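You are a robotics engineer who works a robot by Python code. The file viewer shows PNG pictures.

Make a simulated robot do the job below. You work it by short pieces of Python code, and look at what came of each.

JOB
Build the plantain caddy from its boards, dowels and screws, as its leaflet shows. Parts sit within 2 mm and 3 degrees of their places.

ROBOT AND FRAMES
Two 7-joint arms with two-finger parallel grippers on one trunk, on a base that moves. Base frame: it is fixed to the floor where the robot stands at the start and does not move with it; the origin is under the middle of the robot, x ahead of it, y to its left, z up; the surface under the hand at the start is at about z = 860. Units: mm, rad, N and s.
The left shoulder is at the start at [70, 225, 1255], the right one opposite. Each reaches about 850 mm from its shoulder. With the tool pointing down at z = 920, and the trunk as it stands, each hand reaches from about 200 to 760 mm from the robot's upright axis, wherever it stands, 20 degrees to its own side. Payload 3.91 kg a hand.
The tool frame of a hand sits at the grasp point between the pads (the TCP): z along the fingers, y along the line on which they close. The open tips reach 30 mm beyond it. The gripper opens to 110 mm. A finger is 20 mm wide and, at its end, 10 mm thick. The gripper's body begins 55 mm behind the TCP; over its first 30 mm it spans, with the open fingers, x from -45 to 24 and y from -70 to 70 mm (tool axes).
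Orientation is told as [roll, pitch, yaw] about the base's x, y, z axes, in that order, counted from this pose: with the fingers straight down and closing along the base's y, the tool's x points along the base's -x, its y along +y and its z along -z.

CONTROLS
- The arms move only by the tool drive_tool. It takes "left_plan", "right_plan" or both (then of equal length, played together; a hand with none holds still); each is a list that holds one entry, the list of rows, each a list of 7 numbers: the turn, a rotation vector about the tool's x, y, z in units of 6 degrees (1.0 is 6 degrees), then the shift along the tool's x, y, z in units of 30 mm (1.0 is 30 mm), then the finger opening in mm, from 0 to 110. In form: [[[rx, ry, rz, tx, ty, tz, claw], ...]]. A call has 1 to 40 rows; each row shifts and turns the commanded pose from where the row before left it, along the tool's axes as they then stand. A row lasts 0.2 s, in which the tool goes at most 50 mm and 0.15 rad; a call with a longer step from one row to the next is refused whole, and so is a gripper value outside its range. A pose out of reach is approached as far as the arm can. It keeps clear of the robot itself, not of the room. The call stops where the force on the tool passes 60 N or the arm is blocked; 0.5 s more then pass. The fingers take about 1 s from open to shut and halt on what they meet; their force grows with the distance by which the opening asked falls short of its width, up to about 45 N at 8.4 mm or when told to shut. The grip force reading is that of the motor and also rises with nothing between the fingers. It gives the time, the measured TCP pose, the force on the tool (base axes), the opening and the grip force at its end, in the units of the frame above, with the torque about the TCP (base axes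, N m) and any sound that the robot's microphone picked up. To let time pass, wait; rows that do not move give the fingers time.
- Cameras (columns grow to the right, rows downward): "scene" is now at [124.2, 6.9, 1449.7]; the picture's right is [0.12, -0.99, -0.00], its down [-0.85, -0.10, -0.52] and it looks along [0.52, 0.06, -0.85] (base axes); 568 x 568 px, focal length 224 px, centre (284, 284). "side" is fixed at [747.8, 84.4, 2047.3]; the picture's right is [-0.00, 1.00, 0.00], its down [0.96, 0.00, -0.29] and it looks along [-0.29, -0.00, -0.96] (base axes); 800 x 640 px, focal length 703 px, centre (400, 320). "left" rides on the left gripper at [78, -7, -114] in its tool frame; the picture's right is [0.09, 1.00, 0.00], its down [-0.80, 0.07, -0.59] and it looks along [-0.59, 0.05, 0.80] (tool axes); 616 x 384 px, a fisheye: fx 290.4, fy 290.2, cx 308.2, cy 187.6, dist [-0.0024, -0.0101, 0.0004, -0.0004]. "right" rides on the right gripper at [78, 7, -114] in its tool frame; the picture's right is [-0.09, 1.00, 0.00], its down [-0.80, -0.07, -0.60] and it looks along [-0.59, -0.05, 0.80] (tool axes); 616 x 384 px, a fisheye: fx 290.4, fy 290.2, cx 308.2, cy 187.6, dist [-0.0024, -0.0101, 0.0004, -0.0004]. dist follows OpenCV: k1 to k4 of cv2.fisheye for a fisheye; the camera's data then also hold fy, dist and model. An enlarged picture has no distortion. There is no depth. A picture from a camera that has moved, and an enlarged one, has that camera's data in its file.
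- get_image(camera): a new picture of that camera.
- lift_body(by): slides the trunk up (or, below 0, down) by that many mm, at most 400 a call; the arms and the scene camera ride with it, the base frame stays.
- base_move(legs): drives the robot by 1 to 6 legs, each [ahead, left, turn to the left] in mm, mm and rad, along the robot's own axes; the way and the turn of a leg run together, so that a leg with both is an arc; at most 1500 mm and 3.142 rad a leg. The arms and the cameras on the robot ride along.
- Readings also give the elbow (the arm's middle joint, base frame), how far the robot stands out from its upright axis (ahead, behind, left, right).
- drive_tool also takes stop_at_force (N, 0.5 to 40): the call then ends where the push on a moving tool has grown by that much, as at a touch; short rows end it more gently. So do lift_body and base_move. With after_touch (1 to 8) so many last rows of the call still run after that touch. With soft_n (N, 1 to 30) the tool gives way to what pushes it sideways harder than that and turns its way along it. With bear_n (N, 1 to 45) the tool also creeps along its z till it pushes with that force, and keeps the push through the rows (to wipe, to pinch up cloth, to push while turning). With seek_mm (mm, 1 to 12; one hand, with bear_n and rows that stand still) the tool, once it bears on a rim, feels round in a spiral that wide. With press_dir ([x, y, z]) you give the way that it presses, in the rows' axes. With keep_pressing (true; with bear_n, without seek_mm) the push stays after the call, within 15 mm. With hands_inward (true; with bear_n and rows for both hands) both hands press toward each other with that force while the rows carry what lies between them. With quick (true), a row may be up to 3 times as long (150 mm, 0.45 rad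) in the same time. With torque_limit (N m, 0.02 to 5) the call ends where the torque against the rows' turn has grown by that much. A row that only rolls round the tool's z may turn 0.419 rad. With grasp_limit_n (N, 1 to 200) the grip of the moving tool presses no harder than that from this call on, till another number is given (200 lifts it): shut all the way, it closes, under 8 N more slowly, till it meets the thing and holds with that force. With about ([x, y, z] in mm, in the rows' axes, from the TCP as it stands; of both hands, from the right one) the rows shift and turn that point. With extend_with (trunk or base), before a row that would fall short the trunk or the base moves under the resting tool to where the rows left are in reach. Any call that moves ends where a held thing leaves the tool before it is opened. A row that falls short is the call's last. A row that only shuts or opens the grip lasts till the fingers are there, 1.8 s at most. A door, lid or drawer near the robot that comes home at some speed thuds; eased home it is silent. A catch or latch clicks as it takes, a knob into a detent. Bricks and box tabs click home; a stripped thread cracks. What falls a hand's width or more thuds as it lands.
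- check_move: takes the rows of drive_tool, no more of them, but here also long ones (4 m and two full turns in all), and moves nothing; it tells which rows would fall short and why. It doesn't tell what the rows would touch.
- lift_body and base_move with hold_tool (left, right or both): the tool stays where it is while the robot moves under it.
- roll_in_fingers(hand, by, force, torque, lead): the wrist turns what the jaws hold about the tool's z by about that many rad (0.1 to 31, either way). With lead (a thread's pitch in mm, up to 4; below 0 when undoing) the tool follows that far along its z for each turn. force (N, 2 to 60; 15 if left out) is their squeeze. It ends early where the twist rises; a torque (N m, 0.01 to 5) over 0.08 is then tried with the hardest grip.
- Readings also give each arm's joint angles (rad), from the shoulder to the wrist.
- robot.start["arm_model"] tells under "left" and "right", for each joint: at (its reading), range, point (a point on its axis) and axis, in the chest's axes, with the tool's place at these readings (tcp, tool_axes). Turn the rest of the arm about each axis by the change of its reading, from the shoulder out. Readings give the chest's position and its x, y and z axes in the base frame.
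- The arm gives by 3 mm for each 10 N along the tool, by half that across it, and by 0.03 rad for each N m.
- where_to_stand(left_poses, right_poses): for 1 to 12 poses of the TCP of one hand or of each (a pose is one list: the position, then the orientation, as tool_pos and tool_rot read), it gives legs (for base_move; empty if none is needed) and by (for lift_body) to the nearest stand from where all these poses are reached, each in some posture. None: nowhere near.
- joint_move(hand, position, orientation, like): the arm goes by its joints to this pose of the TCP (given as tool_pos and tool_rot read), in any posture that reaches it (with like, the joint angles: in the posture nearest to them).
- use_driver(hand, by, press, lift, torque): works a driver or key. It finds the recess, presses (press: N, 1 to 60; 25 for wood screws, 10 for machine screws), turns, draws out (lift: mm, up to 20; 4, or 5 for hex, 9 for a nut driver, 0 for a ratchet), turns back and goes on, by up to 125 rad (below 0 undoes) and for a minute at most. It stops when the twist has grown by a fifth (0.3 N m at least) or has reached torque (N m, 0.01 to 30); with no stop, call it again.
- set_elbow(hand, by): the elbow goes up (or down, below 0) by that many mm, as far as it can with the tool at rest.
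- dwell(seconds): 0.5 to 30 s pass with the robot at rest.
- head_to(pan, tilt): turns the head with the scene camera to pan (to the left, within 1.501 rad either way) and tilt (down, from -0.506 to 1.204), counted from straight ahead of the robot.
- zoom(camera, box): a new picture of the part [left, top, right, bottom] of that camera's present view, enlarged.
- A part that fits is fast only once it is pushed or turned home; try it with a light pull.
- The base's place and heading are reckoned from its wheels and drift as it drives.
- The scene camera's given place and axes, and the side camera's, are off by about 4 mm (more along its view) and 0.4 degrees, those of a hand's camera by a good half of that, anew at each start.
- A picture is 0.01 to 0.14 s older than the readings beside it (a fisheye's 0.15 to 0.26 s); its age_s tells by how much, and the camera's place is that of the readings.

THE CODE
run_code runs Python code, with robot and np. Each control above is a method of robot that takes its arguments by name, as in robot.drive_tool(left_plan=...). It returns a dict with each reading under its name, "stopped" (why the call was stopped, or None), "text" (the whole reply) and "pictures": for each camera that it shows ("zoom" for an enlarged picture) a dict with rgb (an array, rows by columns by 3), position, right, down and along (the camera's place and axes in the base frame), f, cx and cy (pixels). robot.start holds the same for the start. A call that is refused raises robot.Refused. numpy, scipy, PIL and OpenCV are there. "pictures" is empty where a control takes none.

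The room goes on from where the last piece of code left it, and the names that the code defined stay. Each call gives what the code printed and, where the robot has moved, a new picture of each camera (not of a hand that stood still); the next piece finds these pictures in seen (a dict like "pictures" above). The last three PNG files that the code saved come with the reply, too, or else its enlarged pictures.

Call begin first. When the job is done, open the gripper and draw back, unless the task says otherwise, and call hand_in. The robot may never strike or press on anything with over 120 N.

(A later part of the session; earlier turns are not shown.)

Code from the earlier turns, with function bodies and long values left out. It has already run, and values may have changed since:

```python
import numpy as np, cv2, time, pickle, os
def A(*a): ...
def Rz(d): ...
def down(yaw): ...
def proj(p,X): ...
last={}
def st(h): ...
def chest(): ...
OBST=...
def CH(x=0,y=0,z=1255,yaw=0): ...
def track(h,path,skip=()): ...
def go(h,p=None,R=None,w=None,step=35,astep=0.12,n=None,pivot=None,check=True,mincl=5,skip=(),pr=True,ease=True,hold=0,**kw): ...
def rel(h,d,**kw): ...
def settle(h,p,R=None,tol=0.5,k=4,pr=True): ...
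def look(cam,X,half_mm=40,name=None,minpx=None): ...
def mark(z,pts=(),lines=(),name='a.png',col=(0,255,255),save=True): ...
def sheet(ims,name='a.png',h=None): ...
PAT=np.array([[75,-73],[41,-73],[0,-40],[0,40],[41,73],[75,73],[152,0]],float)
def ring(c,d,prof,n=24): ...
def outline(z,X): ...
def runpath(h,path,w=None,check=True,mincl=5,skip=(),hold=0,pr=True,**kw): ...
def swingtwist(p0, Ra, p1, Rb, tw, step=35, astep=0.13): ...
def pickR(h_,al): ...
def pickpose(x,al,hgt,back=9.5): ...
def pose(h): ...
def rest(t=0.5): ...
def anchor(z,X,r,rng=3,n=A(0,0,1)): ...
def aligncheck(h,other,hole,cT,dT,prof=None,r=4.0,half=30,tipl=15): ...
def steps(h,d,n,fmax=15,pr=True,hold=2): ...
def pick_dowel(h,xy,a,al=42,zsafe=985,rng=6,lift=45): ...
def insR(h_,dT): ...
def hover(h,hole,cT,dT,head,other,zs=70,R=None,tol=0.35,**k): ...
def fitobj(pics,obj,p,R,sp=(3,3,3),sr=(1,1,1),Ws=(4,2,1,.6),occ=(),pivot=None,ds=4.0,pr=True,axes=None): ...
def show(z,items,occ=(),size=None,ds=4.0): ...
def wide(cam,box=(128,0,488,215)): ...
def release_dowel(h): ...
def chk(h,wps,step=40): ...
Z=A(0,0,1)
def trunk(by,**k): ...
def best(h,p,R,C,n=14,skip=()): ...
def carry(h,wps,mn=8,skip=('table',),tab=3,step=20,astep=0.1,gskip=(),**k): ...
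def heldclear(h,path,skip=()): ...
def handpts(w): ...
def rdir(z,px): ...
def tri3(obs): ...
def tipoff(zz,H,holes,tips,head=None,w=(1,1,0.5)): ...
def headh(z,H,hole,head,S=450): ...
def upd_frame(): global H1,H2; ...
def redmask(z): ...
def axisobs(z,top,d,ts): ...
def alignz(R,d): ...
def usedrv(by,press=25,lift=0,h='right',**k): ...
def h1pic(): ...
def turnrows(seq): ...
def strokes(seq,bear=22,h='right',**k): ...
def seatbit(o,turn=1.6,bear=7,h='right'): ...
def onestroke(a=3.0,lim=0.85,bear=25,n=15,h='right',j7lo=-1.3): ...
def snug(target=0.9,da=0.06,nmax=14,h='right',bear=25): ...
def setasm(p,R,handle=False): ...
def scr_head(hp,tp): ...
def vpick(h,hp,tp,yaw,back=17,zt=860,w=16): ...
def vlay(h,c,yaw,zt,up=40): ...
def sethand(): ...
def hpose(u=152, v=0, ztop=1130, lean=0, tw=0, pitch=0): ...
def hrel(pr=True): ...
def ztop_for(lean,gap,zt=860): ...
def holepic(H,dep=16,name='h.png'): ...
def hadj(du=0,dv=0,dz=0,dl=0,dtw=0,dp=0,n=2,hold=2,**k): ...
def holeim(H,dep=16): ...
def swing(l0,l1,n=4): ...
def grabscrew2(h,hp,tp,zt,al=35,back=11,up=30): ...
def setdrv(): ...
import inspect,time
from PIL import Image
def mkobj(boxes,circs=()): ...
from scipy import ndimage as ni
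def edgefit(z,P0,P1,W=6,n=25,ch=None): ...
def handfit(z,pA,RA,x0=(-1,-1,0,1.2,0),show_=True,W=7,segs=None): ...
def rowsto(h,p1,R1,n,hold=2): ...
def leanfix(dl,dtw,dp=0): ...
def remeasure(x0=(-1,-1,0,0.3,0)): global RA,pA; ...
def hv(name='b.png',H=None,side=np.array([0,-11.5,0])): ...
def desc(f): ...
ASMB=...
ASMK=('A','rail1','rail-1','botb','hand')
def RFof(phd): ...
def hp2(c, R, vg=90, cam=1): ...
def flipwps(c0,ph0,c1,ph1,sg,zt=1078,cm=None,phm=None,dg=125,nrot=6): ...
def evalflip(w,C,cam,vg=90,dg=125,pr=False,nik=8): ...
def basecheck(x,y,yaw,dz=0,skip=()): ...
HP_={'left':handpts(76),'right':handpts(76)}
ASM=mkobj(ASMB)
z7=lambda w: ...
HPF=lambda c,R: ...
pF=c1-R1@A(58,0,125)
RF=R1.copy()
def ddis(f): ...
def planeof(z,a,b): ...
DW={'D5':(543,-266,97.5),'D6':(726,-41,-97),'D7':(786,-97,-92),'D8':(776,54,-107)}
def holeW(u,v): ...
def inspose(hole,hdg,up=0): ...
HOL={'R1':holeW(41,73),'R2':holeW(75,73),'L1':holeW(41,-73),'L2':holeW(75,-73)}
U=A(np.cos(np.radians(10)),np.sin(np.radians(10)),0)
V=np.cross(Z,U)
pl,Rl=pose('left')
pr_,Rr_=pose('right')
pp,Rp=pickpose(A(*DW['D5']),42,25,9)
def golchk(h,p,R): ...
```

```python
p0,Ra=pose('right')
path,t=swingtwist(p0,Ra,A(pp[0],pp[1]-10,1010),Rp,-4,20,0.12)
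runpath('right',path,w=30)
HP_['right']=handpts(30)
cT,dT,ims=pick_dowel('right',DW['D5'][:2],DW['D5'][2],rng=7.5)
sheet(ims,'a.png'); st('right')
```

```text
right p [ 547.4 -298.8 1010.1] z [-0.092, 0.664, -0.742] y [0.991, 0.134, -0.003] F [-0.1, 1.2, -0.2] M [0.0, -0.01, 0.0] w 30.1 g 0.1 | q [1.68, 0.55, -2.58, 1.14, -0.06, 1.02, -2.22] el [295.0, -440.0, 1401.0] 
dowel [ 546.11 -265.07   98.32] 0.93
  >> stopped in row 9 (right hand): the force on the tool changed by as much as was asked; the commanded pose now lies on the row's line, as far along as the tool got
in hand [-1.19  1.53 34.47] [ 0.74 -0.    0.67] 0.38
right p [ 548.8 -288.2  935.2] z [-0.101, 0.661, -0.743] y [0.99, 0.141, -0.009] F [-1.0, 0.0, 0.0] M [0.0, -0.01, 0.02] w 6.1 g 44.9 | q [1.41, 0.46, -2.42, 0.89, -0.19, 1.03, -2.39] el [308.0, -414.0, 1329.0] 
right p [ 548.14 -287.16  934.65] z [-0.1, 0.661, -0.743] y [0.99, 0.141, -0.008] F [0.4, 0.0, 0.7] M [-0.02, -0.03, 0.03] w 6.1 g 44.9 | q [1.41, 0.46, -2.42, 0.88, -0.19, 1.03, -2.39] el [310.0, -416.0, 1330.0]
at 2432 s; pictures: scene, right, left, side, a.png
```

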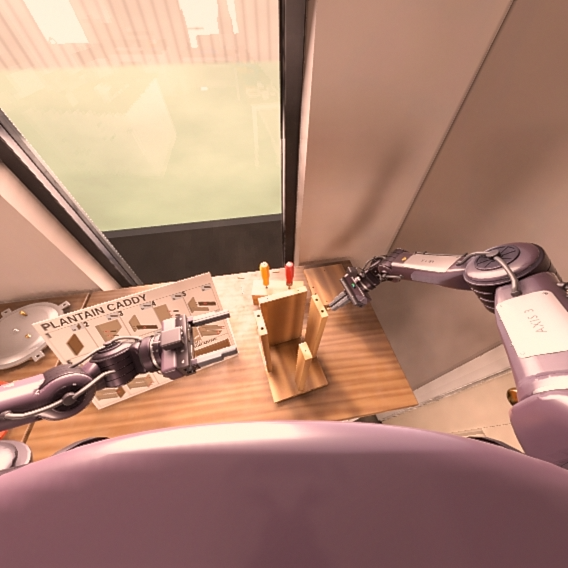

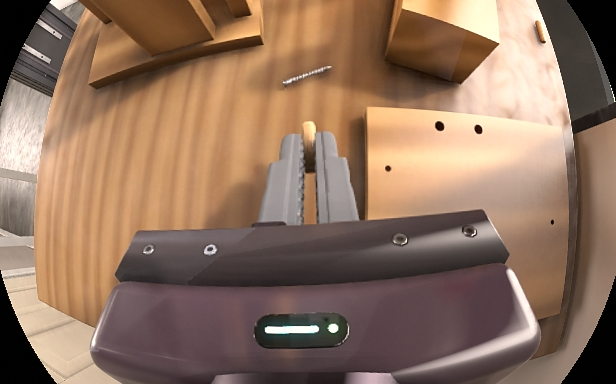

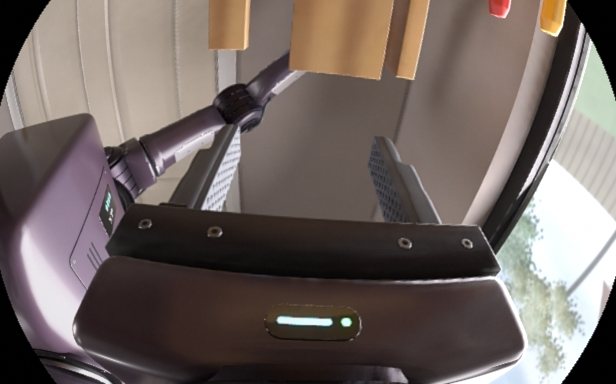

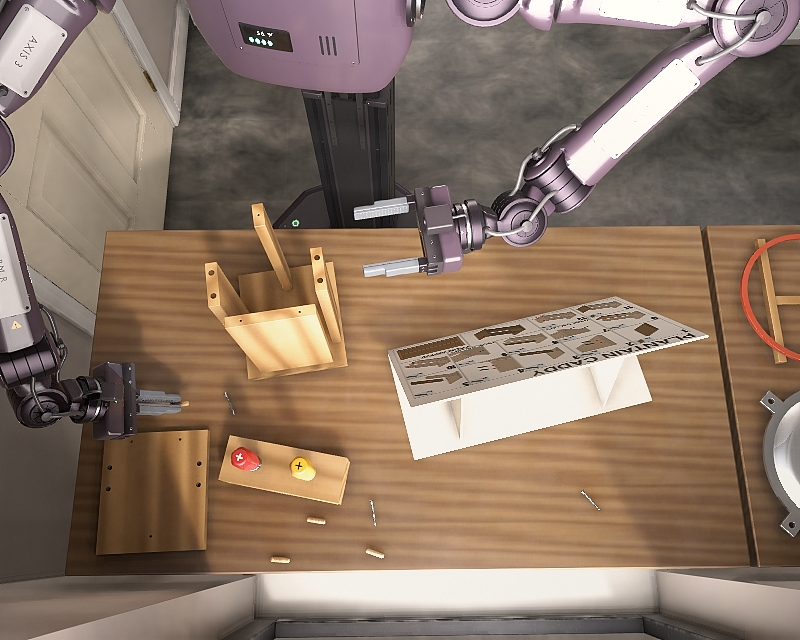

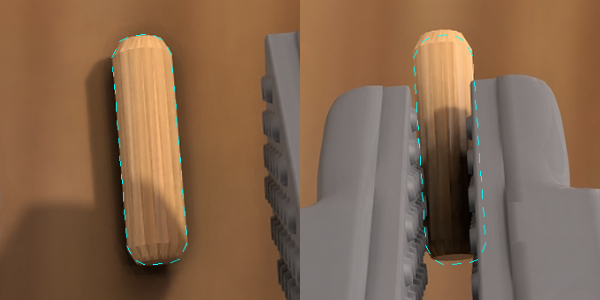

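```python
DOWP=lambda cT,dT: np.array([cT+dT*s for s in (-15,0,15,19)])
HP_['right']=np.vstack([handpts(8),DOWP(cT,dT)])
p,R=pose('right')
carry('right',[(A(535,-300,1080),R)])
Ri=insR(100,dT); tipT=cT+15*dT
pv=HOL['R1']+A(10,-45,95)-Ri@tipT
p0,Ra=pose('right')
path,t=swingtwist(p0,Ra,A(500,-300,1230),Ri,4,20,0.12); print(t,track('right',path),heldclear('right',path))
assert heldclear('right',path)[0][0]>30
runpath('right',path)
carry('right',[(pv,Ri)])
rest(0.7)
zr=wide('right',(128,0,488,215))
Image.fromarray(show(zr,[(ASM,pF,RF)])).save('a.png')
```

```text
gate ([(40, 'B'), (88, 'rack'), (104, 'A')], 911)
right p [ 535.8 -299.4 1080.7] z [-0.099, 0.662, -0.743] y [0.99, 0.14, -0.008] F [-0.4, 0.3, 0.1] M [0.01, -0.01, 0.0] w 6.1 g 45.1 | q [1.83, 0.69, -2.4, 1.31, -0.5, 1.01, -2.47] el [269.0, -469.0, 1430.0] 
3.1114716275393555 {'ok': True, 'cl': (90, 'wallR5'), 'sc': 211, 'mg': 0.02} [(115, 'rail1'), (127, 'botb'), (140, 'drivers')]
right p [ 498.3 -301.5 1229.3] z [-0.129, 0.731, -0.67] y [-0.984, -0.18, -0.006] F [-0.3, -0.6, 0.4] M [0.01, -0.01, 0.0] w 6.1 g 44.7 | q [1.9, 0.9, -1.93, 1.41, -1.26, 1.03, 0.32] el [219.0, -505.0, 1444.0] 
gate ([(97, 'rail1'), (112, 'botb'), (172, 'hand')], 1191)
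right p [ 454.6 -228.5 1278.5] z [-0.129, 0.735, -0.665] y [-0.985, -0.174, -0.002] F [-0.2, -0.8, 0.6] M [-0.01, 0.01, 0.03] w 6.1 g 45.2 | q [1.85, 1.02, -1.68, 1.76, -1.17, 0.91, 0.69] el [191.0, -521.0, 1440.0]
at 2443 s; pictures: scene, right, left, side, a.png
```

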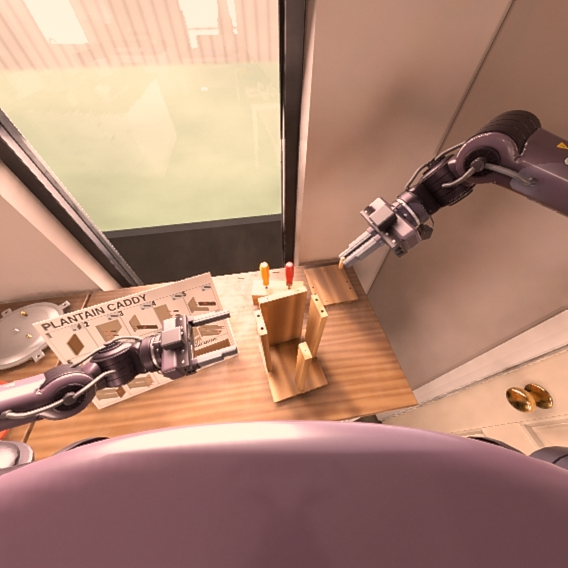

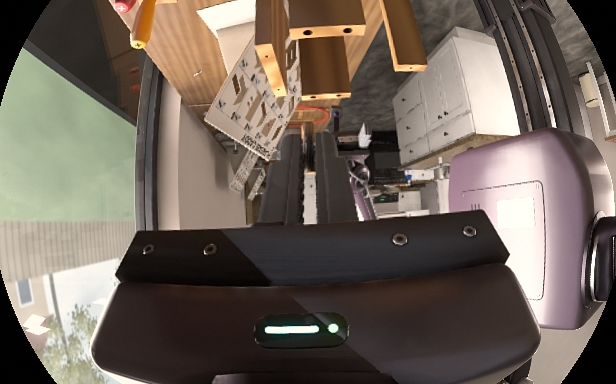

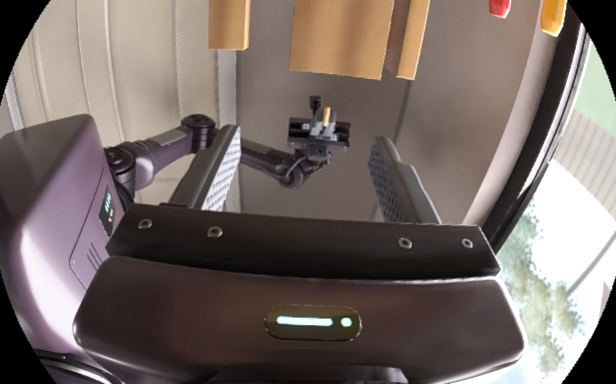

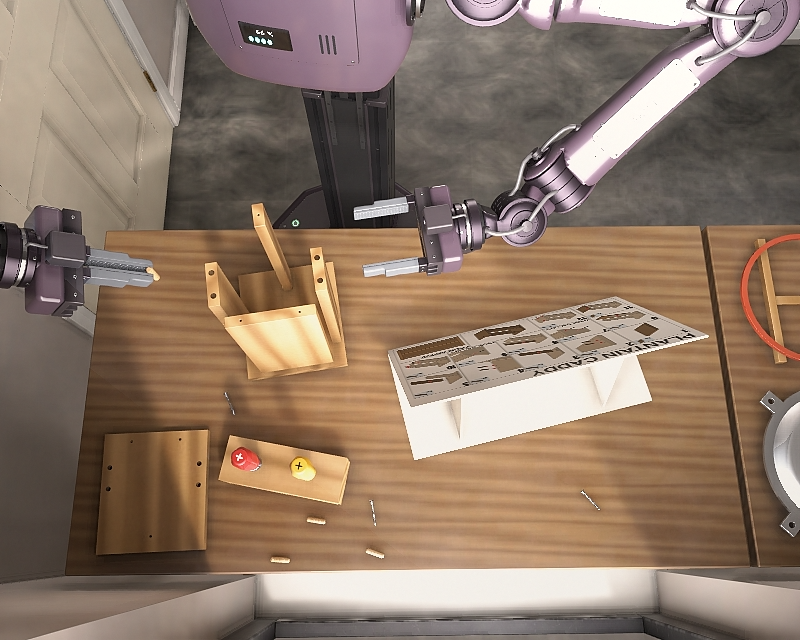

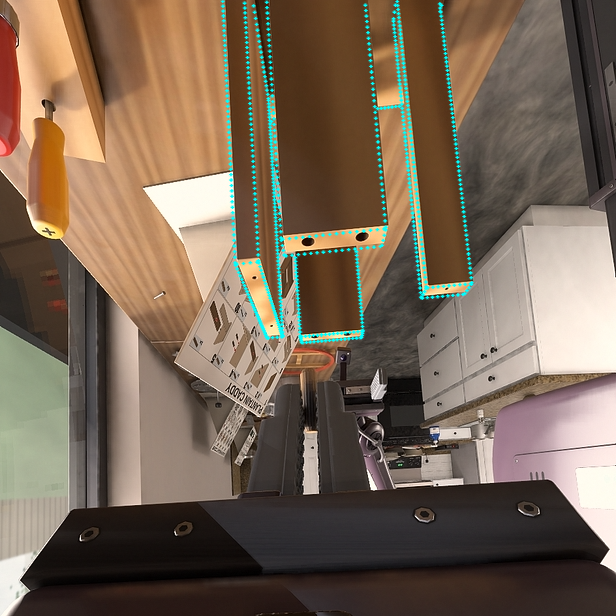

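```python
ASMH=mkobj(ASMB,[(A(u,v,270),A(0,0,1),4.0 if abs(v)>70 else 1.4) for u,v in PAT])
res=fitobj([zr],ASMH,pF,RF,sp=(4,4,0.5),sr=(0.05,0.05,1.5),Ws=(4,3,2,1,0.6),ds=3.0)
pF,RF=res[0],res[1]; print(pF,np.degrees(np.arctan2(RF[1,0],RF[0,0])))
def setA2():
    global HOL
    for k,(c,hs) in zip(ASMK,ASMB): OBST[k]=(pF+RF@c,RF.copy(),hs.copy())
    HOL={'R1':holeW(41,73),'R2':holeW(75,73),'L1':holeW(41,-73),'L2':holeW(75,-73)}
setA2()
def darkc(z,X,r,srch=6):
    """centre of a dark hole near X on the plane z=X[2], in a rectified patch"""
    n=240; half=srch+r+2
    g=np.linspace(-half,half,n); P=X[None,None]+g[None,:,None]*A(1,0,0)+g[:,None,None]*A(0,1,0)
    uv=np.array(proj(z,P.reshape(-1,3))); uv=uv if uv.shape[0]==2 else uv.T
    im=ni.map_coordinates(z['rgb'].astype(float).mean(2),[uv[1],uv[0]],order=1).reshape(n,n)
    rr=np.hypot(*np.meshgrid(g,g)); px=g[1]-g[0]
    k=(rr<r*0.95)/np.sum(rr<r*0.95)-((rr>r*1.1)&(rr<r*1.1+1.2))/np.sum((rr>r*1.1)&(rr<r*1.1+1.2))
    from scipy.signal import fftconvolve
    s=fftconvolve(im-im.mean(),-k,mode='same'); s[rr>srch]=-1e9
    i,j=np.unravel_index(np.argmax(s),s.shape)
    m=s>s[i,j]-0.08*abs(s[i,j]); m&=np.hypot(*np.meshgrid(g-g[j],g-g[i]))<1.5
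    return X+A(g[np.nonzero(m)[1]].mean(),g[np.nonzero(m)[0]].mean(),0),s[i,j]
def rigid2(P,Qq):
    P=np.array(P)[:,:2];Qq=np.array(Qq)[:,:2]; a=P-P.mean(0); b=Qq-Qq.mean(0)
    th=np.arctan2((a[:,0]*b[:,1]-a[:,1]*b[:,0]).sum(),(a*b).sum()); Rr=np.array([[np.cos(th),-np.sin(th)],[np.sin(th),np.cos(th)]])
    return th,Qq.mean(0)-Rr@P.mean(0),Rr,np.sqrt((b**2).sum()/(a**2).sum())
for cam,off in (('side',A(0,-11.5,0)),('scene',A(0,0,0))):
    zt=look(cam,holeW(70,0)+off,120)
    M=[darkc(zt,holeW(u,v)+off,4.0 if abs(v)>70 else 1.4,5)[0] for u,v in PAT]; N=[holeW(u,v) for u,v in PAT]
    idx=[0,1,4,5]
    th,t,Rr,sc=rigid2([N[i] for i in idx],[M[i] for i in idx]); print(cam,'rot',np.degrees(th),'scale',sc,'shift',np.mean([M[i]-N[i] for i in idx],0))
    cN=np.mean([N[i] for i in idx],0)[:2]; cM=np.mean([M[i] for i in idx],0)[:2]
    for (u,v),m,n_ in zip(PAT,M,N): print('  ',(u,v),np.round(RF[:2,:2].T@(Rr.T@(m[:2]-cM)/sc-(n_[:2]-cN)),2))
    Image.fromarray(mark(zt,pts=M,save=False)).save('a.png' if cam=='side' else 'b.png')
```

```text
fit n [1030] in 0.51 d [-1.03 -2.2  -1.57] rot [-0.09  0.1  -0.4 ] sd [0.03 0.07 0.05] [0.01 0.01 0.01]
[466.09 -82.13 874.43] -170.39755056292424
side rot -0.5273523861007299 scale 0.9982092537442061 shift [ 1.45 -9.54  0.  ]
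   (np.float64(75.0), np.float64(-73.0)) [-0.05  0.06]
   (np.float64(41.0), np.float64(-73.0)) [ 0.02 -0.07]
   (np.float64(0.0), np.float64(-40.0)) [ 0.58 -0.5 ]
   (np.float64(0.0), np.float64(40.0)) [ 0.25 -0.49]
   (np.float64(41.0), np.float64(73.0)) [ 0.04 -0.06]
   (np.float64(75.0), np.float64(73.0)) [-0.01  0.07]
   (np.float64(152.0), np.float64(0.0)) [-0.32  0.94]
scene rot 0.1747888121238961 scale 0.9962638019891118 shift [ 4.09 -2.7   0.  ]
   (np.float64(75.0), np.float64(-73.0)) [ 0.01 -0.11]
   (np.float64(41.0), np.float64(-73.0)) [0.04 0.11]
   (np.float64(0.0), np.float64(-40.0)) [0.25 0.64]
   (np.float64(0.0), np.float64(40.0)) [-0.06  0.43]
   (np.float64(41.0), np.float64(73.0)) [-0.04  0.12]
   (np.float64(75.0), np.float64(73.0)) [-0.02 -0.12]
   (np.float64(152.0), np.float64(0.0)) [ 4.62 -6.99]
at 2443 s; pictures: a.png, b.png
```

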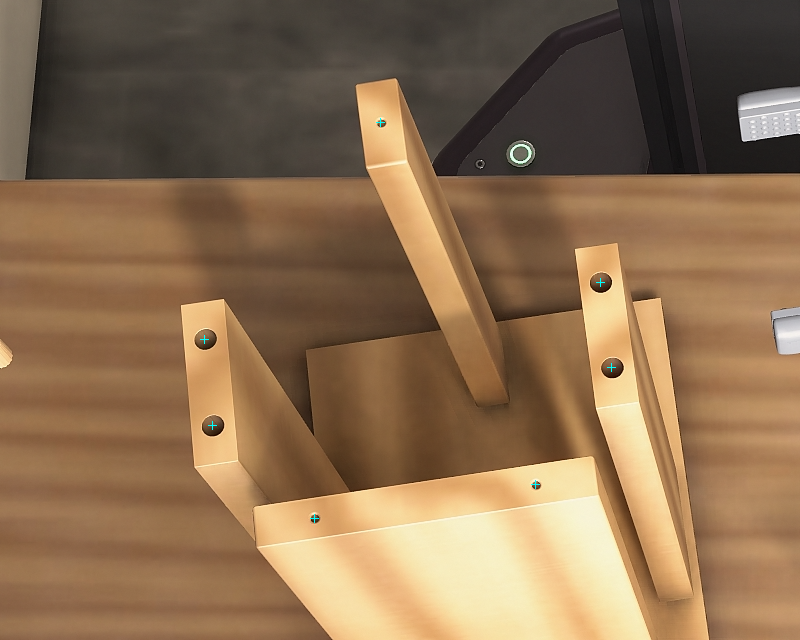

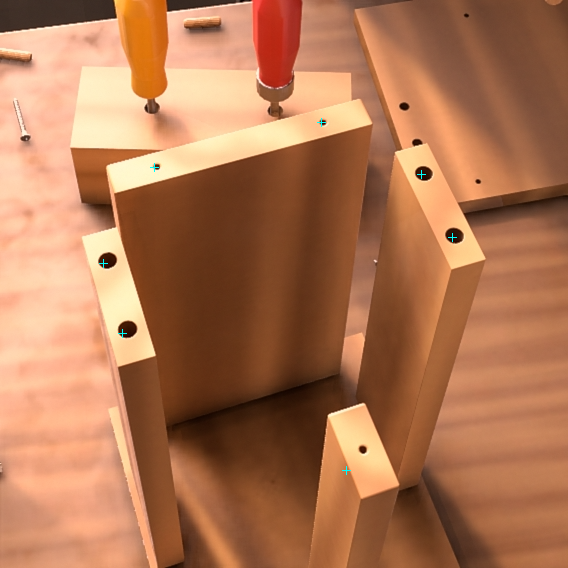

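```python
pF=A(465.8,-80.4,876.); RF=Rz(-170.3); setA2()
CAMOFF={'side':A(0,-20,0),'scene':A(8,-4,0)}
if 'look0' not in globals(): look0=look
def look(cam,X,half_mm=40,name=None,minpx=None):
    o=CAMOFF.get(cam,np.zeros(3))
    z=look0(cam,np.array(X,float)+o,half_mm,name,minpx)
    if z is not None and cam in CAMOFF:
        z=dict(z); z['position']=np.array(z['position'])-o
    return z
def camoff(cam,holes=('R1','R2','L1','L2'),srch=6):
    for it in range(2):
        zt=look(cam,holeW(58,0),110)
        D=np.array([darkc(zt,HOL[k],4.0,srch)[0]-HOL[k] for k in holes]); CAMOFF[cam]=CAMOFF[cam]+np.median(D,0)
    print(cam,CAMOFF[cam],np.round(D[:,:2],1).tolist())
camoff('side'); camoff('scene')
e,d,ims=hover('right',HOL['R1'],cT,dT,100,['side','scene'],zs=40)
sheet(ims,'a.png')
```

```text
side [ -2.93 -22.79   0.  ] [[-2.6, -0.3], [4.1, 0.9], [-5.1, -1.1], [1.9, 0.1]]
scene [ 5.6  -4.99  0.  ] [[-0.2, 0.9], [0.1, 1.1], [0.2, -0.9], [0.6, -0.8]]
tip-hole [-0.18  0.85  7.93] lean deg [-0.1  -1.05] score 0.59
tip-hole [-0.2   0.36  4.34] lean deg [-0.07 -0.82] score 0.57
tip-hole [ 0.22 -0.4   3.36] lean deg [-0.06 -1.02] score 0.54
tip-hole [-0.43  0.49  4.06] lean deg [-0.12 -0.43] score 0.55
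at 2449 s; pictures: scene, right, side, a.png
```

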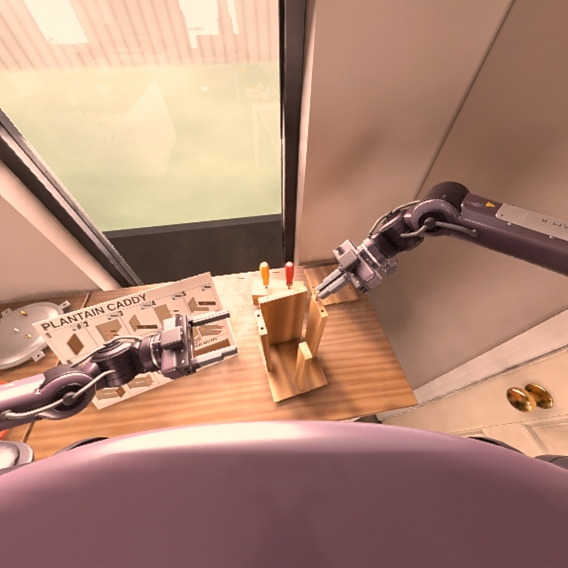

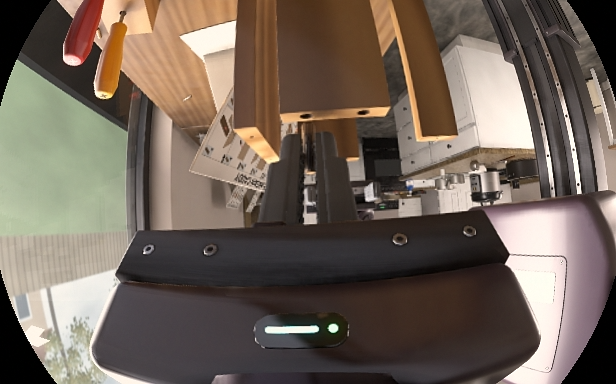

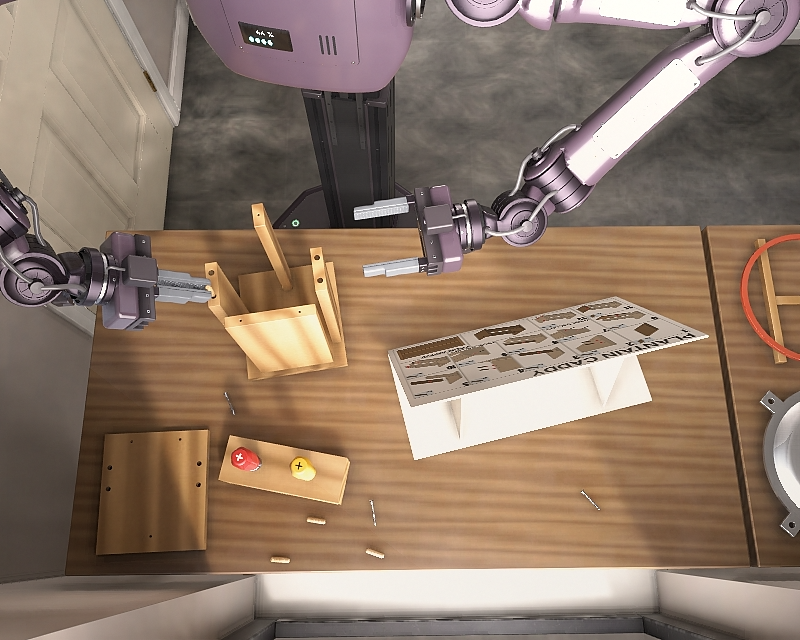

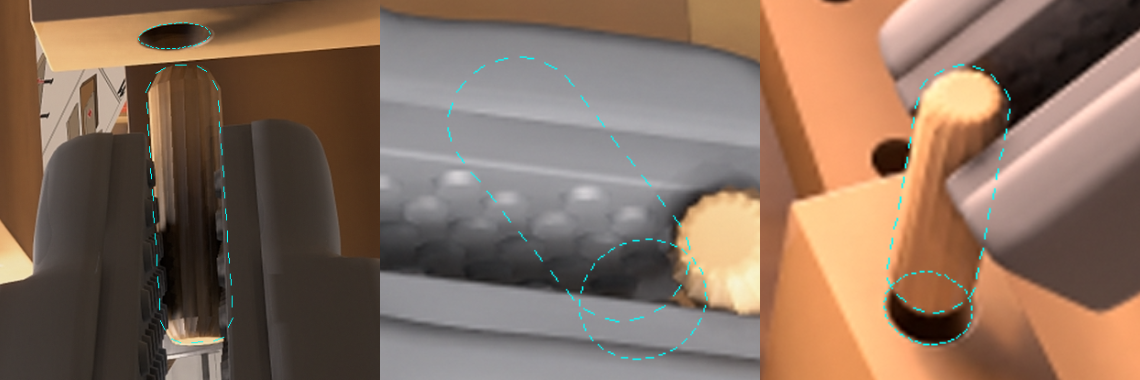

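```python
CAMOFF['side']=A(1.7,-11.2,0)
e,d,ims=aligncheck('right',['scene','side'],HOL['R1'],cT,dT)
sheet(ims,'a.png')
rel('right',A(-e[0],-e[1],-1.5),hold=1,pr=False,check=False)
steps('right',[0,0,-1.3],7,fmax=12)
rest(0.5)
e,d,ims=aligncheck('right',['scene'],HOL['R1'],cT,dT)
sheet(ims,'b.png')
```

```text
tip-hole [-0.53  0.15  3.68] lean deg [-0.02 -0.96] score 0.70
0 [ 442.4 -185.2 1181.7] [-0.7  0.3 -0.5] [0.0, 0.02, -0.02] 6.1
1 [ 443.3 -185.  1181.2] [-0.4 -0.1  0.5] [0.01, 0.0, -0.02] 6.1
2 [ 442.1 -184.  1181.7] [-0.4  0.4  0.5] [-0.02, -0.04, 0.01] 6.1
3 [ 443.7 -185.8 1180.9] [-0.8 -0.1  1.7] [0.0, -0.01, -0.03] 6.1
4 [ 441.6 -185.4 1178.3] [-0.3 -1.4  3. ] [0.01, 0.0, 0.02] 6.1
5 [ 442.6 -185.5 1176.9] [-0.9 -1.2  4.4] [0.08, 0.04, 0.06] 6.1
6 [ 442.4 -185.3 1176.8] [ 0.8 -0.9  6.3] [0.04, 0.0, -0.01] 6.1
tip-hole [ 1.2  -0.67 -4.19] lean deg [ 0.3  -1.63] score 0.58
at 2457 s; pictures: scene, right, side, a.png, b.png
```

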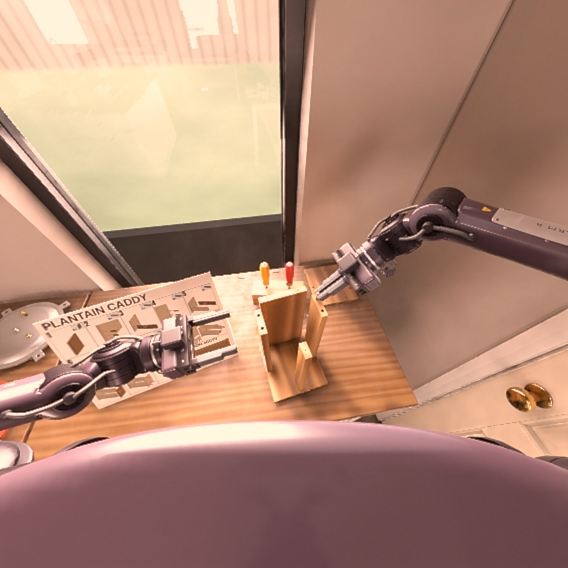

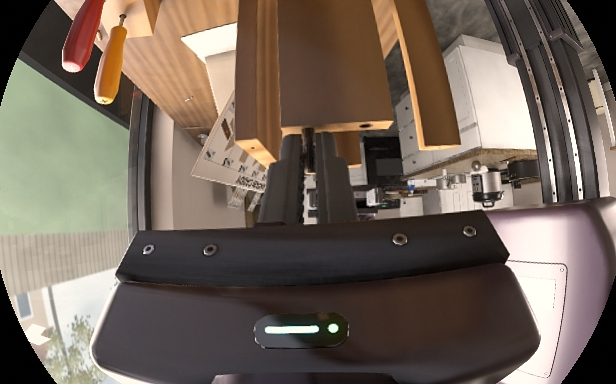

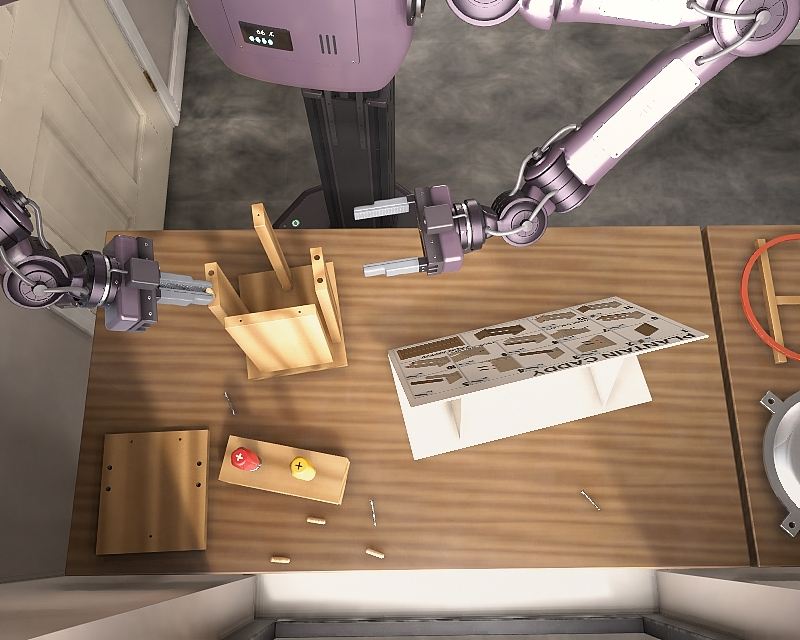

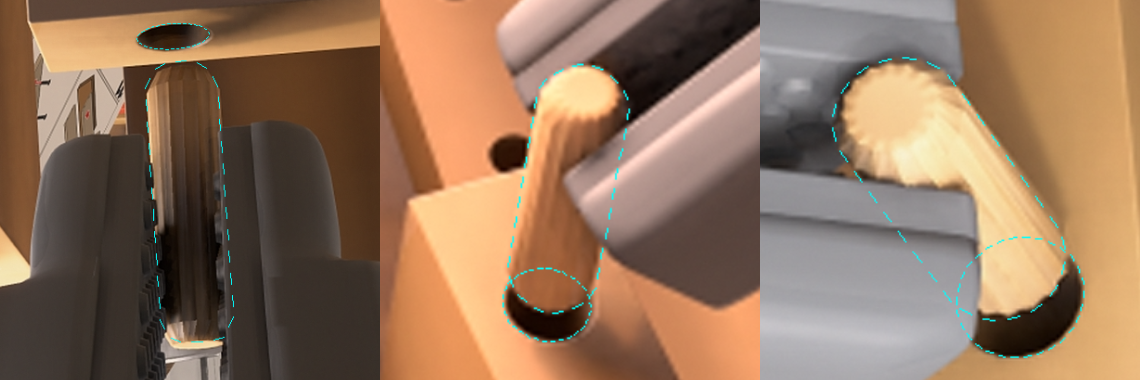

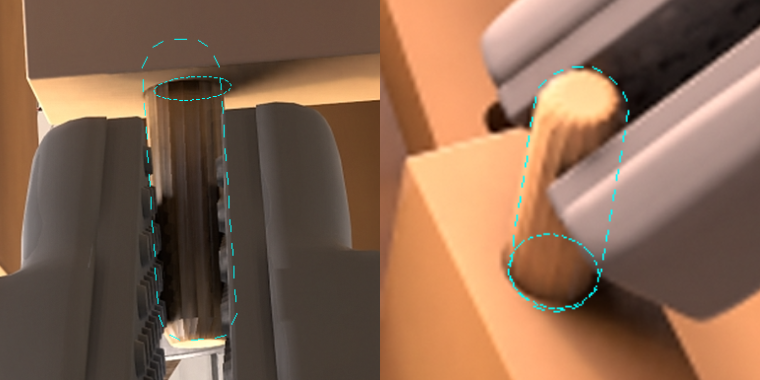

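```python
steps('right',[0,0,-1.3],3,fmax=12)
release_dowel('right')
HP_['right']=handpts(20)
rest(0.5)
z1=look('scene',HOL['R1']+[0,0,10],30); z2=look('right',HOL['R1']+[0,0,10],30)
print(chk('right',[(HOL['R1']+A(0,0,80),down(100)),(HOL['R1']+A(0,0,41),down(100))]))
sheet([z1['rgb'],z2['rgb']],'a.png',h=450)
```

```text
0 [ 443.2 -184.9 1176.1] [-1.4  0.4  6.6] [0.05, 0.03, 0.03] 6.1
1 [ 442.1 -185.8 1176. ] [-1.8  1.3  8.6] [0.09, 0.06, 0.03] 6.1
2 [ 442.2 -185.9 1175.9] [-1.9  0.   9.9] [0.14, 0.06, 0.04] 6.1
7 every row is in reach {'ok': True, 'cl': (80, 'wallR5'), 'sc': 121, 'mg': 0.02}
None
at 2462 s; pictures: scene, right, side, a.png
```

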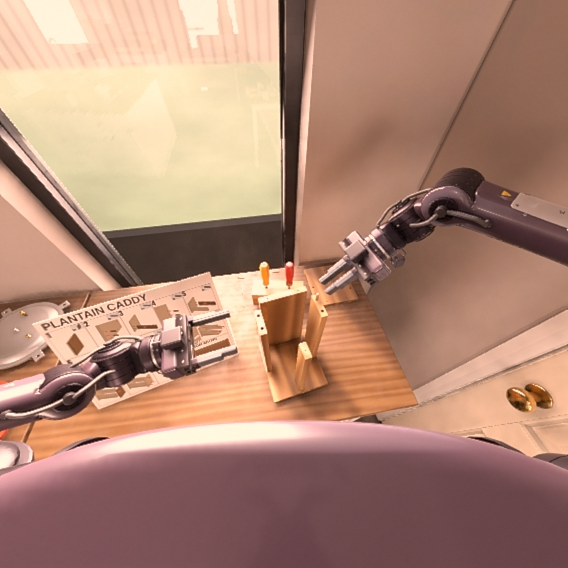

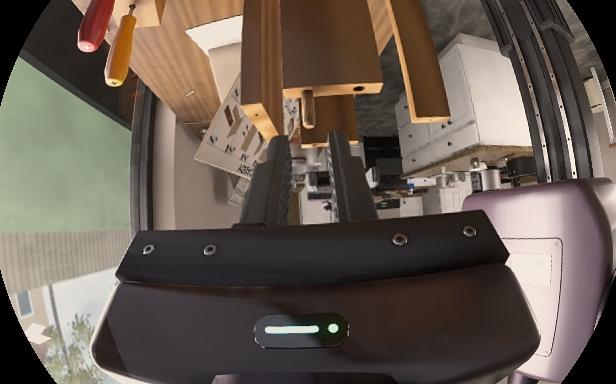

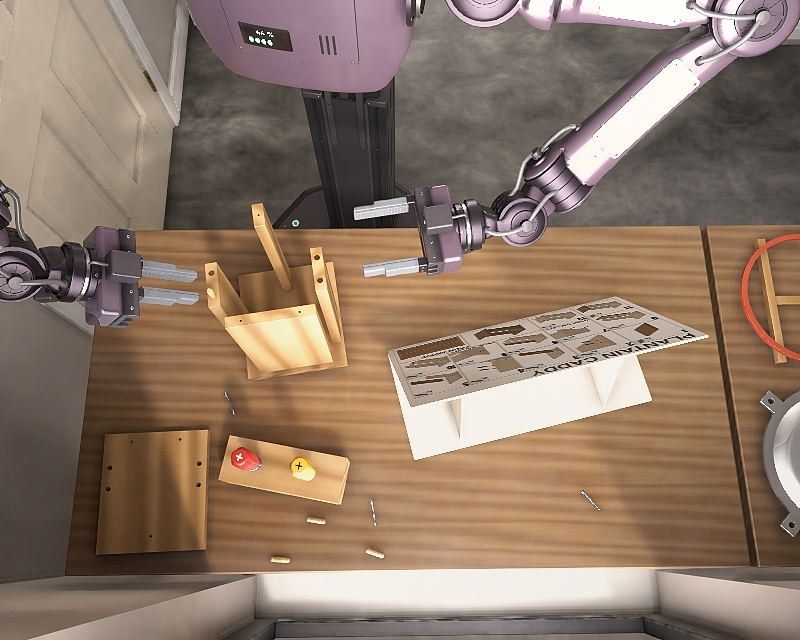

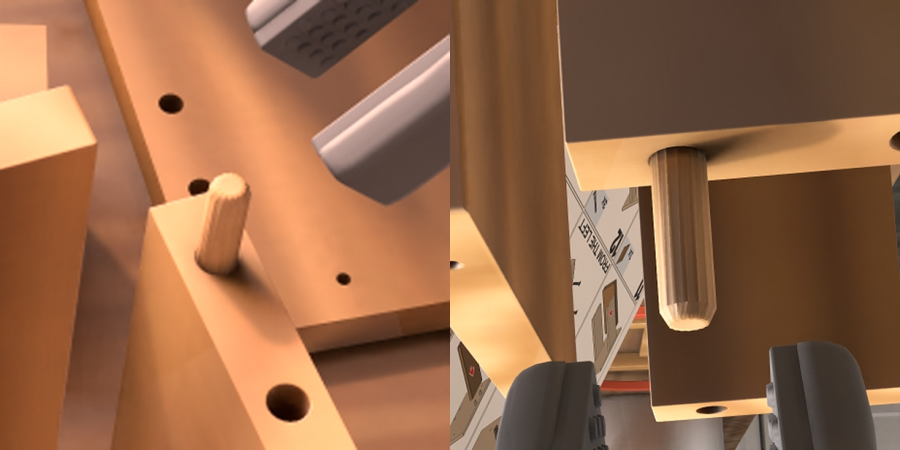

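```python
def pressD(h,hole,yaw,top=26,fmax=40):
    rel(h,[0,0,18],pr=False)
    go(h,hole+A(0,0,30+top+25),down(yaw),w=0,pr=False)
    go(h,hole+A(0,0,30+top+3),down(yaw),step=10,hold=1,pr=False)
    settle(h,hole+A(0,0,30+top+3),pr=False,tol=1)
    log=[]
    for i in range(22):
        steps(h,[0,0,-1.8],1,pr=False,fmax=99); F=np.array(last[h+'_force'])
        log.append((float(round(pose(h)[0][2]-30-hole[2],1)),float(F[2]),float(round(np.hypot(*F[:2]),1))))
        if np.linalg.norm(F)>fmax or last['stopped']: break
    print('press',log)
    rel(h,[0,0,30],pr=False,step=8)
pressD('right',HOL['R1'],100,fmax=40)
rest(0.5)
z1=look('scene',HOL['R1']+[0,0,5],30); z2=look('right',HOL['R1']+[0,0,5],30); z3=look('left',HOL['R1']+[0,0,5],40)
sheet([z['rgb'] for z in (z1,z2,z3) if z is not None],'a.png',h=450)
```

```text
press [(26.8, 0.1, 0.6), (26.7, 0.1, 0.5), (25.7, 0.8, 0.5), (23.2, 1.3, 0.6), (23.1, 7.1, 1.7), (23.1, 8.3, 1.8), (23.0, 11.4, 2.3), (22.3, 14.0, 2.4), (19.8, 15.4, 2.5), (21.0, 17.7, 3.0), (17.8, 20.6, 4.6), (17.8, 22.8, 3.1), (17.3, 24.4, 3.9), (16.0, 27.1, 4.1), (15.7, 28.9, 3.5), (14.4, 31.2, 5.2), (13.4, 33.6, 4.0), (12.8, 35.0, 4.9), (11.9, 36.1, 4.9), (10.7, 39.2, 4.8), (10.3, 41.4, 4.1)]
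at 2487 s; pictures: scene, right, left, side, a.png
```

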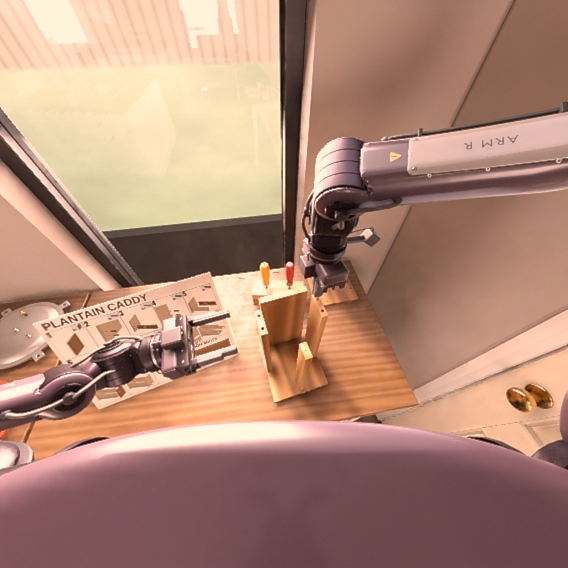

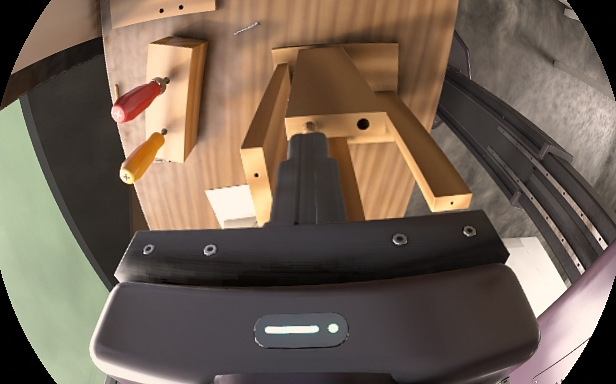

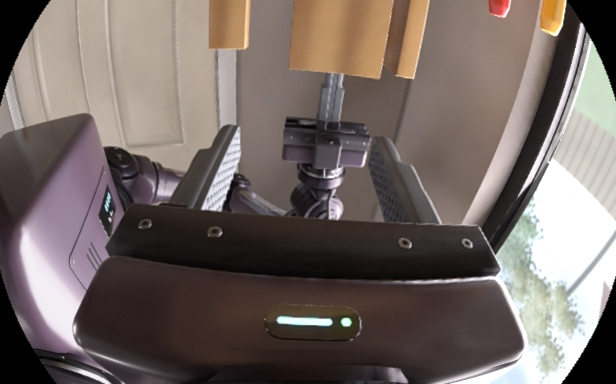

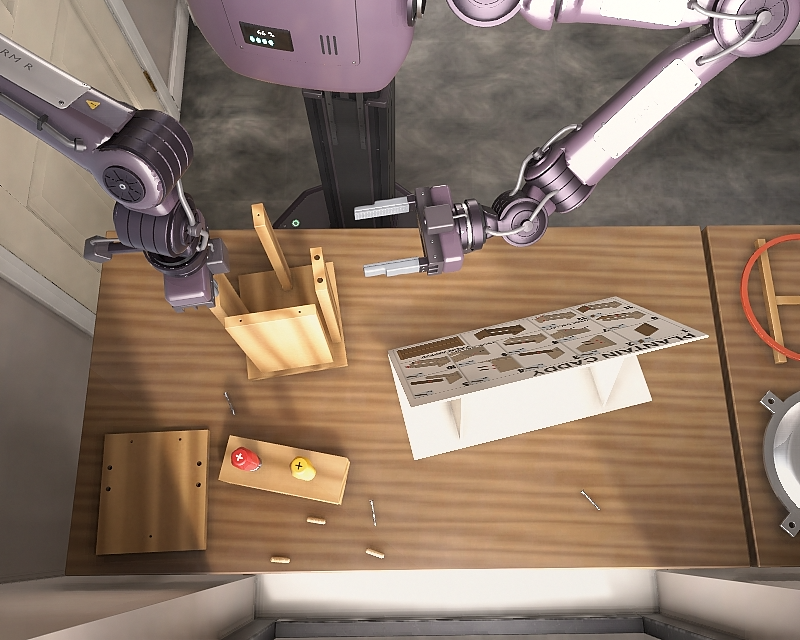

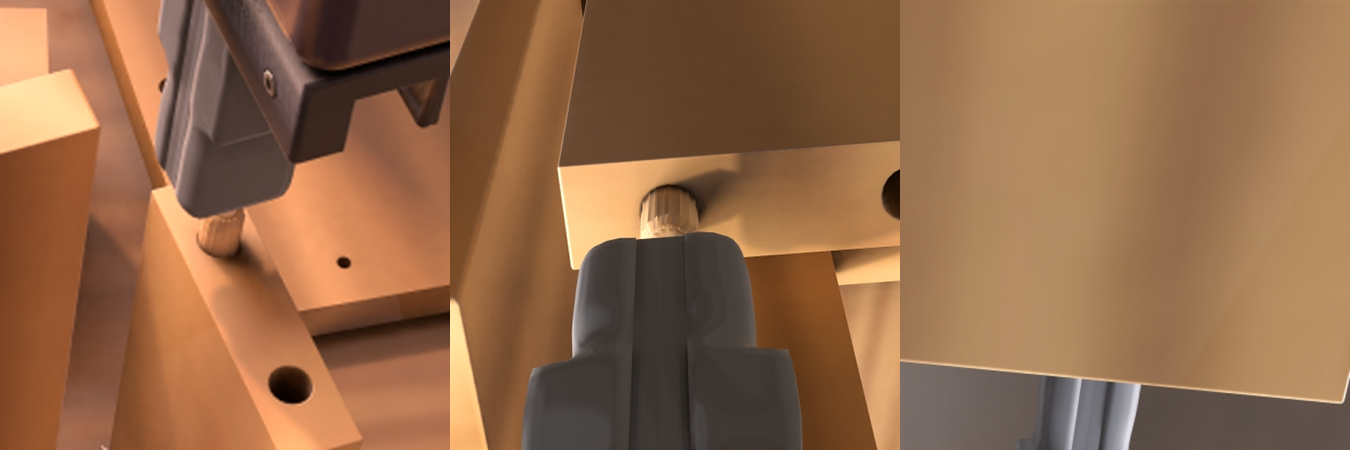

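```python
go('right',A(440,-215,1290),down(100))
rest(0.6)
z1=look('scene',HOL['R1']+[0,0,5],25); z2=look('right',HOL['R1']+[0,0,5],25); z3=look('side',HOL['R1']+[0,0,5],35)
def dowelH(zs,hole,h0=11):
    out=[]
    for z in zs:
        z,_,s=anchor(z,hole,4.0,rng=2) if False else (z,0,0)
        out.append(mark(z,lines=outline(z,ring(hole+A(0,0,h0-15),A(0,0,1),[(-15+30-h0,4),(13,4),(15,2.8)])),save=False))
    return out
try: sheet(dowelH([z1,z2,z3],HOL['R1']),'a.png',h=450)
except Exception as e: print(e); sheet([z['rgb'] for z in (z1,z2,z3)],'a.png',h=450)
OBST['dowels']=(pF+RF@A(58,0,276),RF.copy(),A(22,78,6))
HP_['left']=handpts(74)
pl,Rl=pose('left')
carry('left',[(pl+A(20,20,75),Rl)])
golchk('left',A(470,130,1270),pickR(-78,42))
```

```text
right p [ 440.9 -217.5 1288.8] z [0.002, 0.001, -1.0] y [-0.985, -0.17, -0.002] F [0.0, 0.2, -0.5] M [0.05, 0.02, -0.01] w 0.2 g 33.2 | q [2.47, 0.52, -2.14, 1.92, -1.25, 0.69, 0.97] el [216.0, -414.0, 1594.0] 
gate ([(51, 'chest'), (56, 'dowels'), (57, 'rail-1')], 1078)
left p [ 384.6   87.3 1250.3] z [0.177, -0.984, -0.0] y [0.984, 0.177, -0.004] F [0.1, -0.6, 0.1] M [-0.03, -0.01, 0.02] w 73.5 g 0.0 | q [0.85, 1.83, -1.52, 2.42, 0.28, 0.71, 1.11] el [123.0, 489.0, 1431.0] 
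0 3.13 {'ok': True, 'cl': (122, 'leaf18'), 'sc': 78, 'mg': 0.1} [(73, 'chest'), (100, 'dowels'), (105, 'rail-1')]
-4 -3.15 {'ok': False, 'cl': (37, 'leaf19'), 'sc': 78, 'mg': 0.02} [(73, 'chest'), (106, 'dowels'), (108, 'rail-1')]
4 3.13 {'ok': True, 'cl': (122, 'leaf18'), 'sc': 78, 'mg': 0.1} [(73, 'chest'), (100, 'dowels'), (105, 'rail-1')]
at 2491 s; pictures: scene, right, left, side, a.png
```

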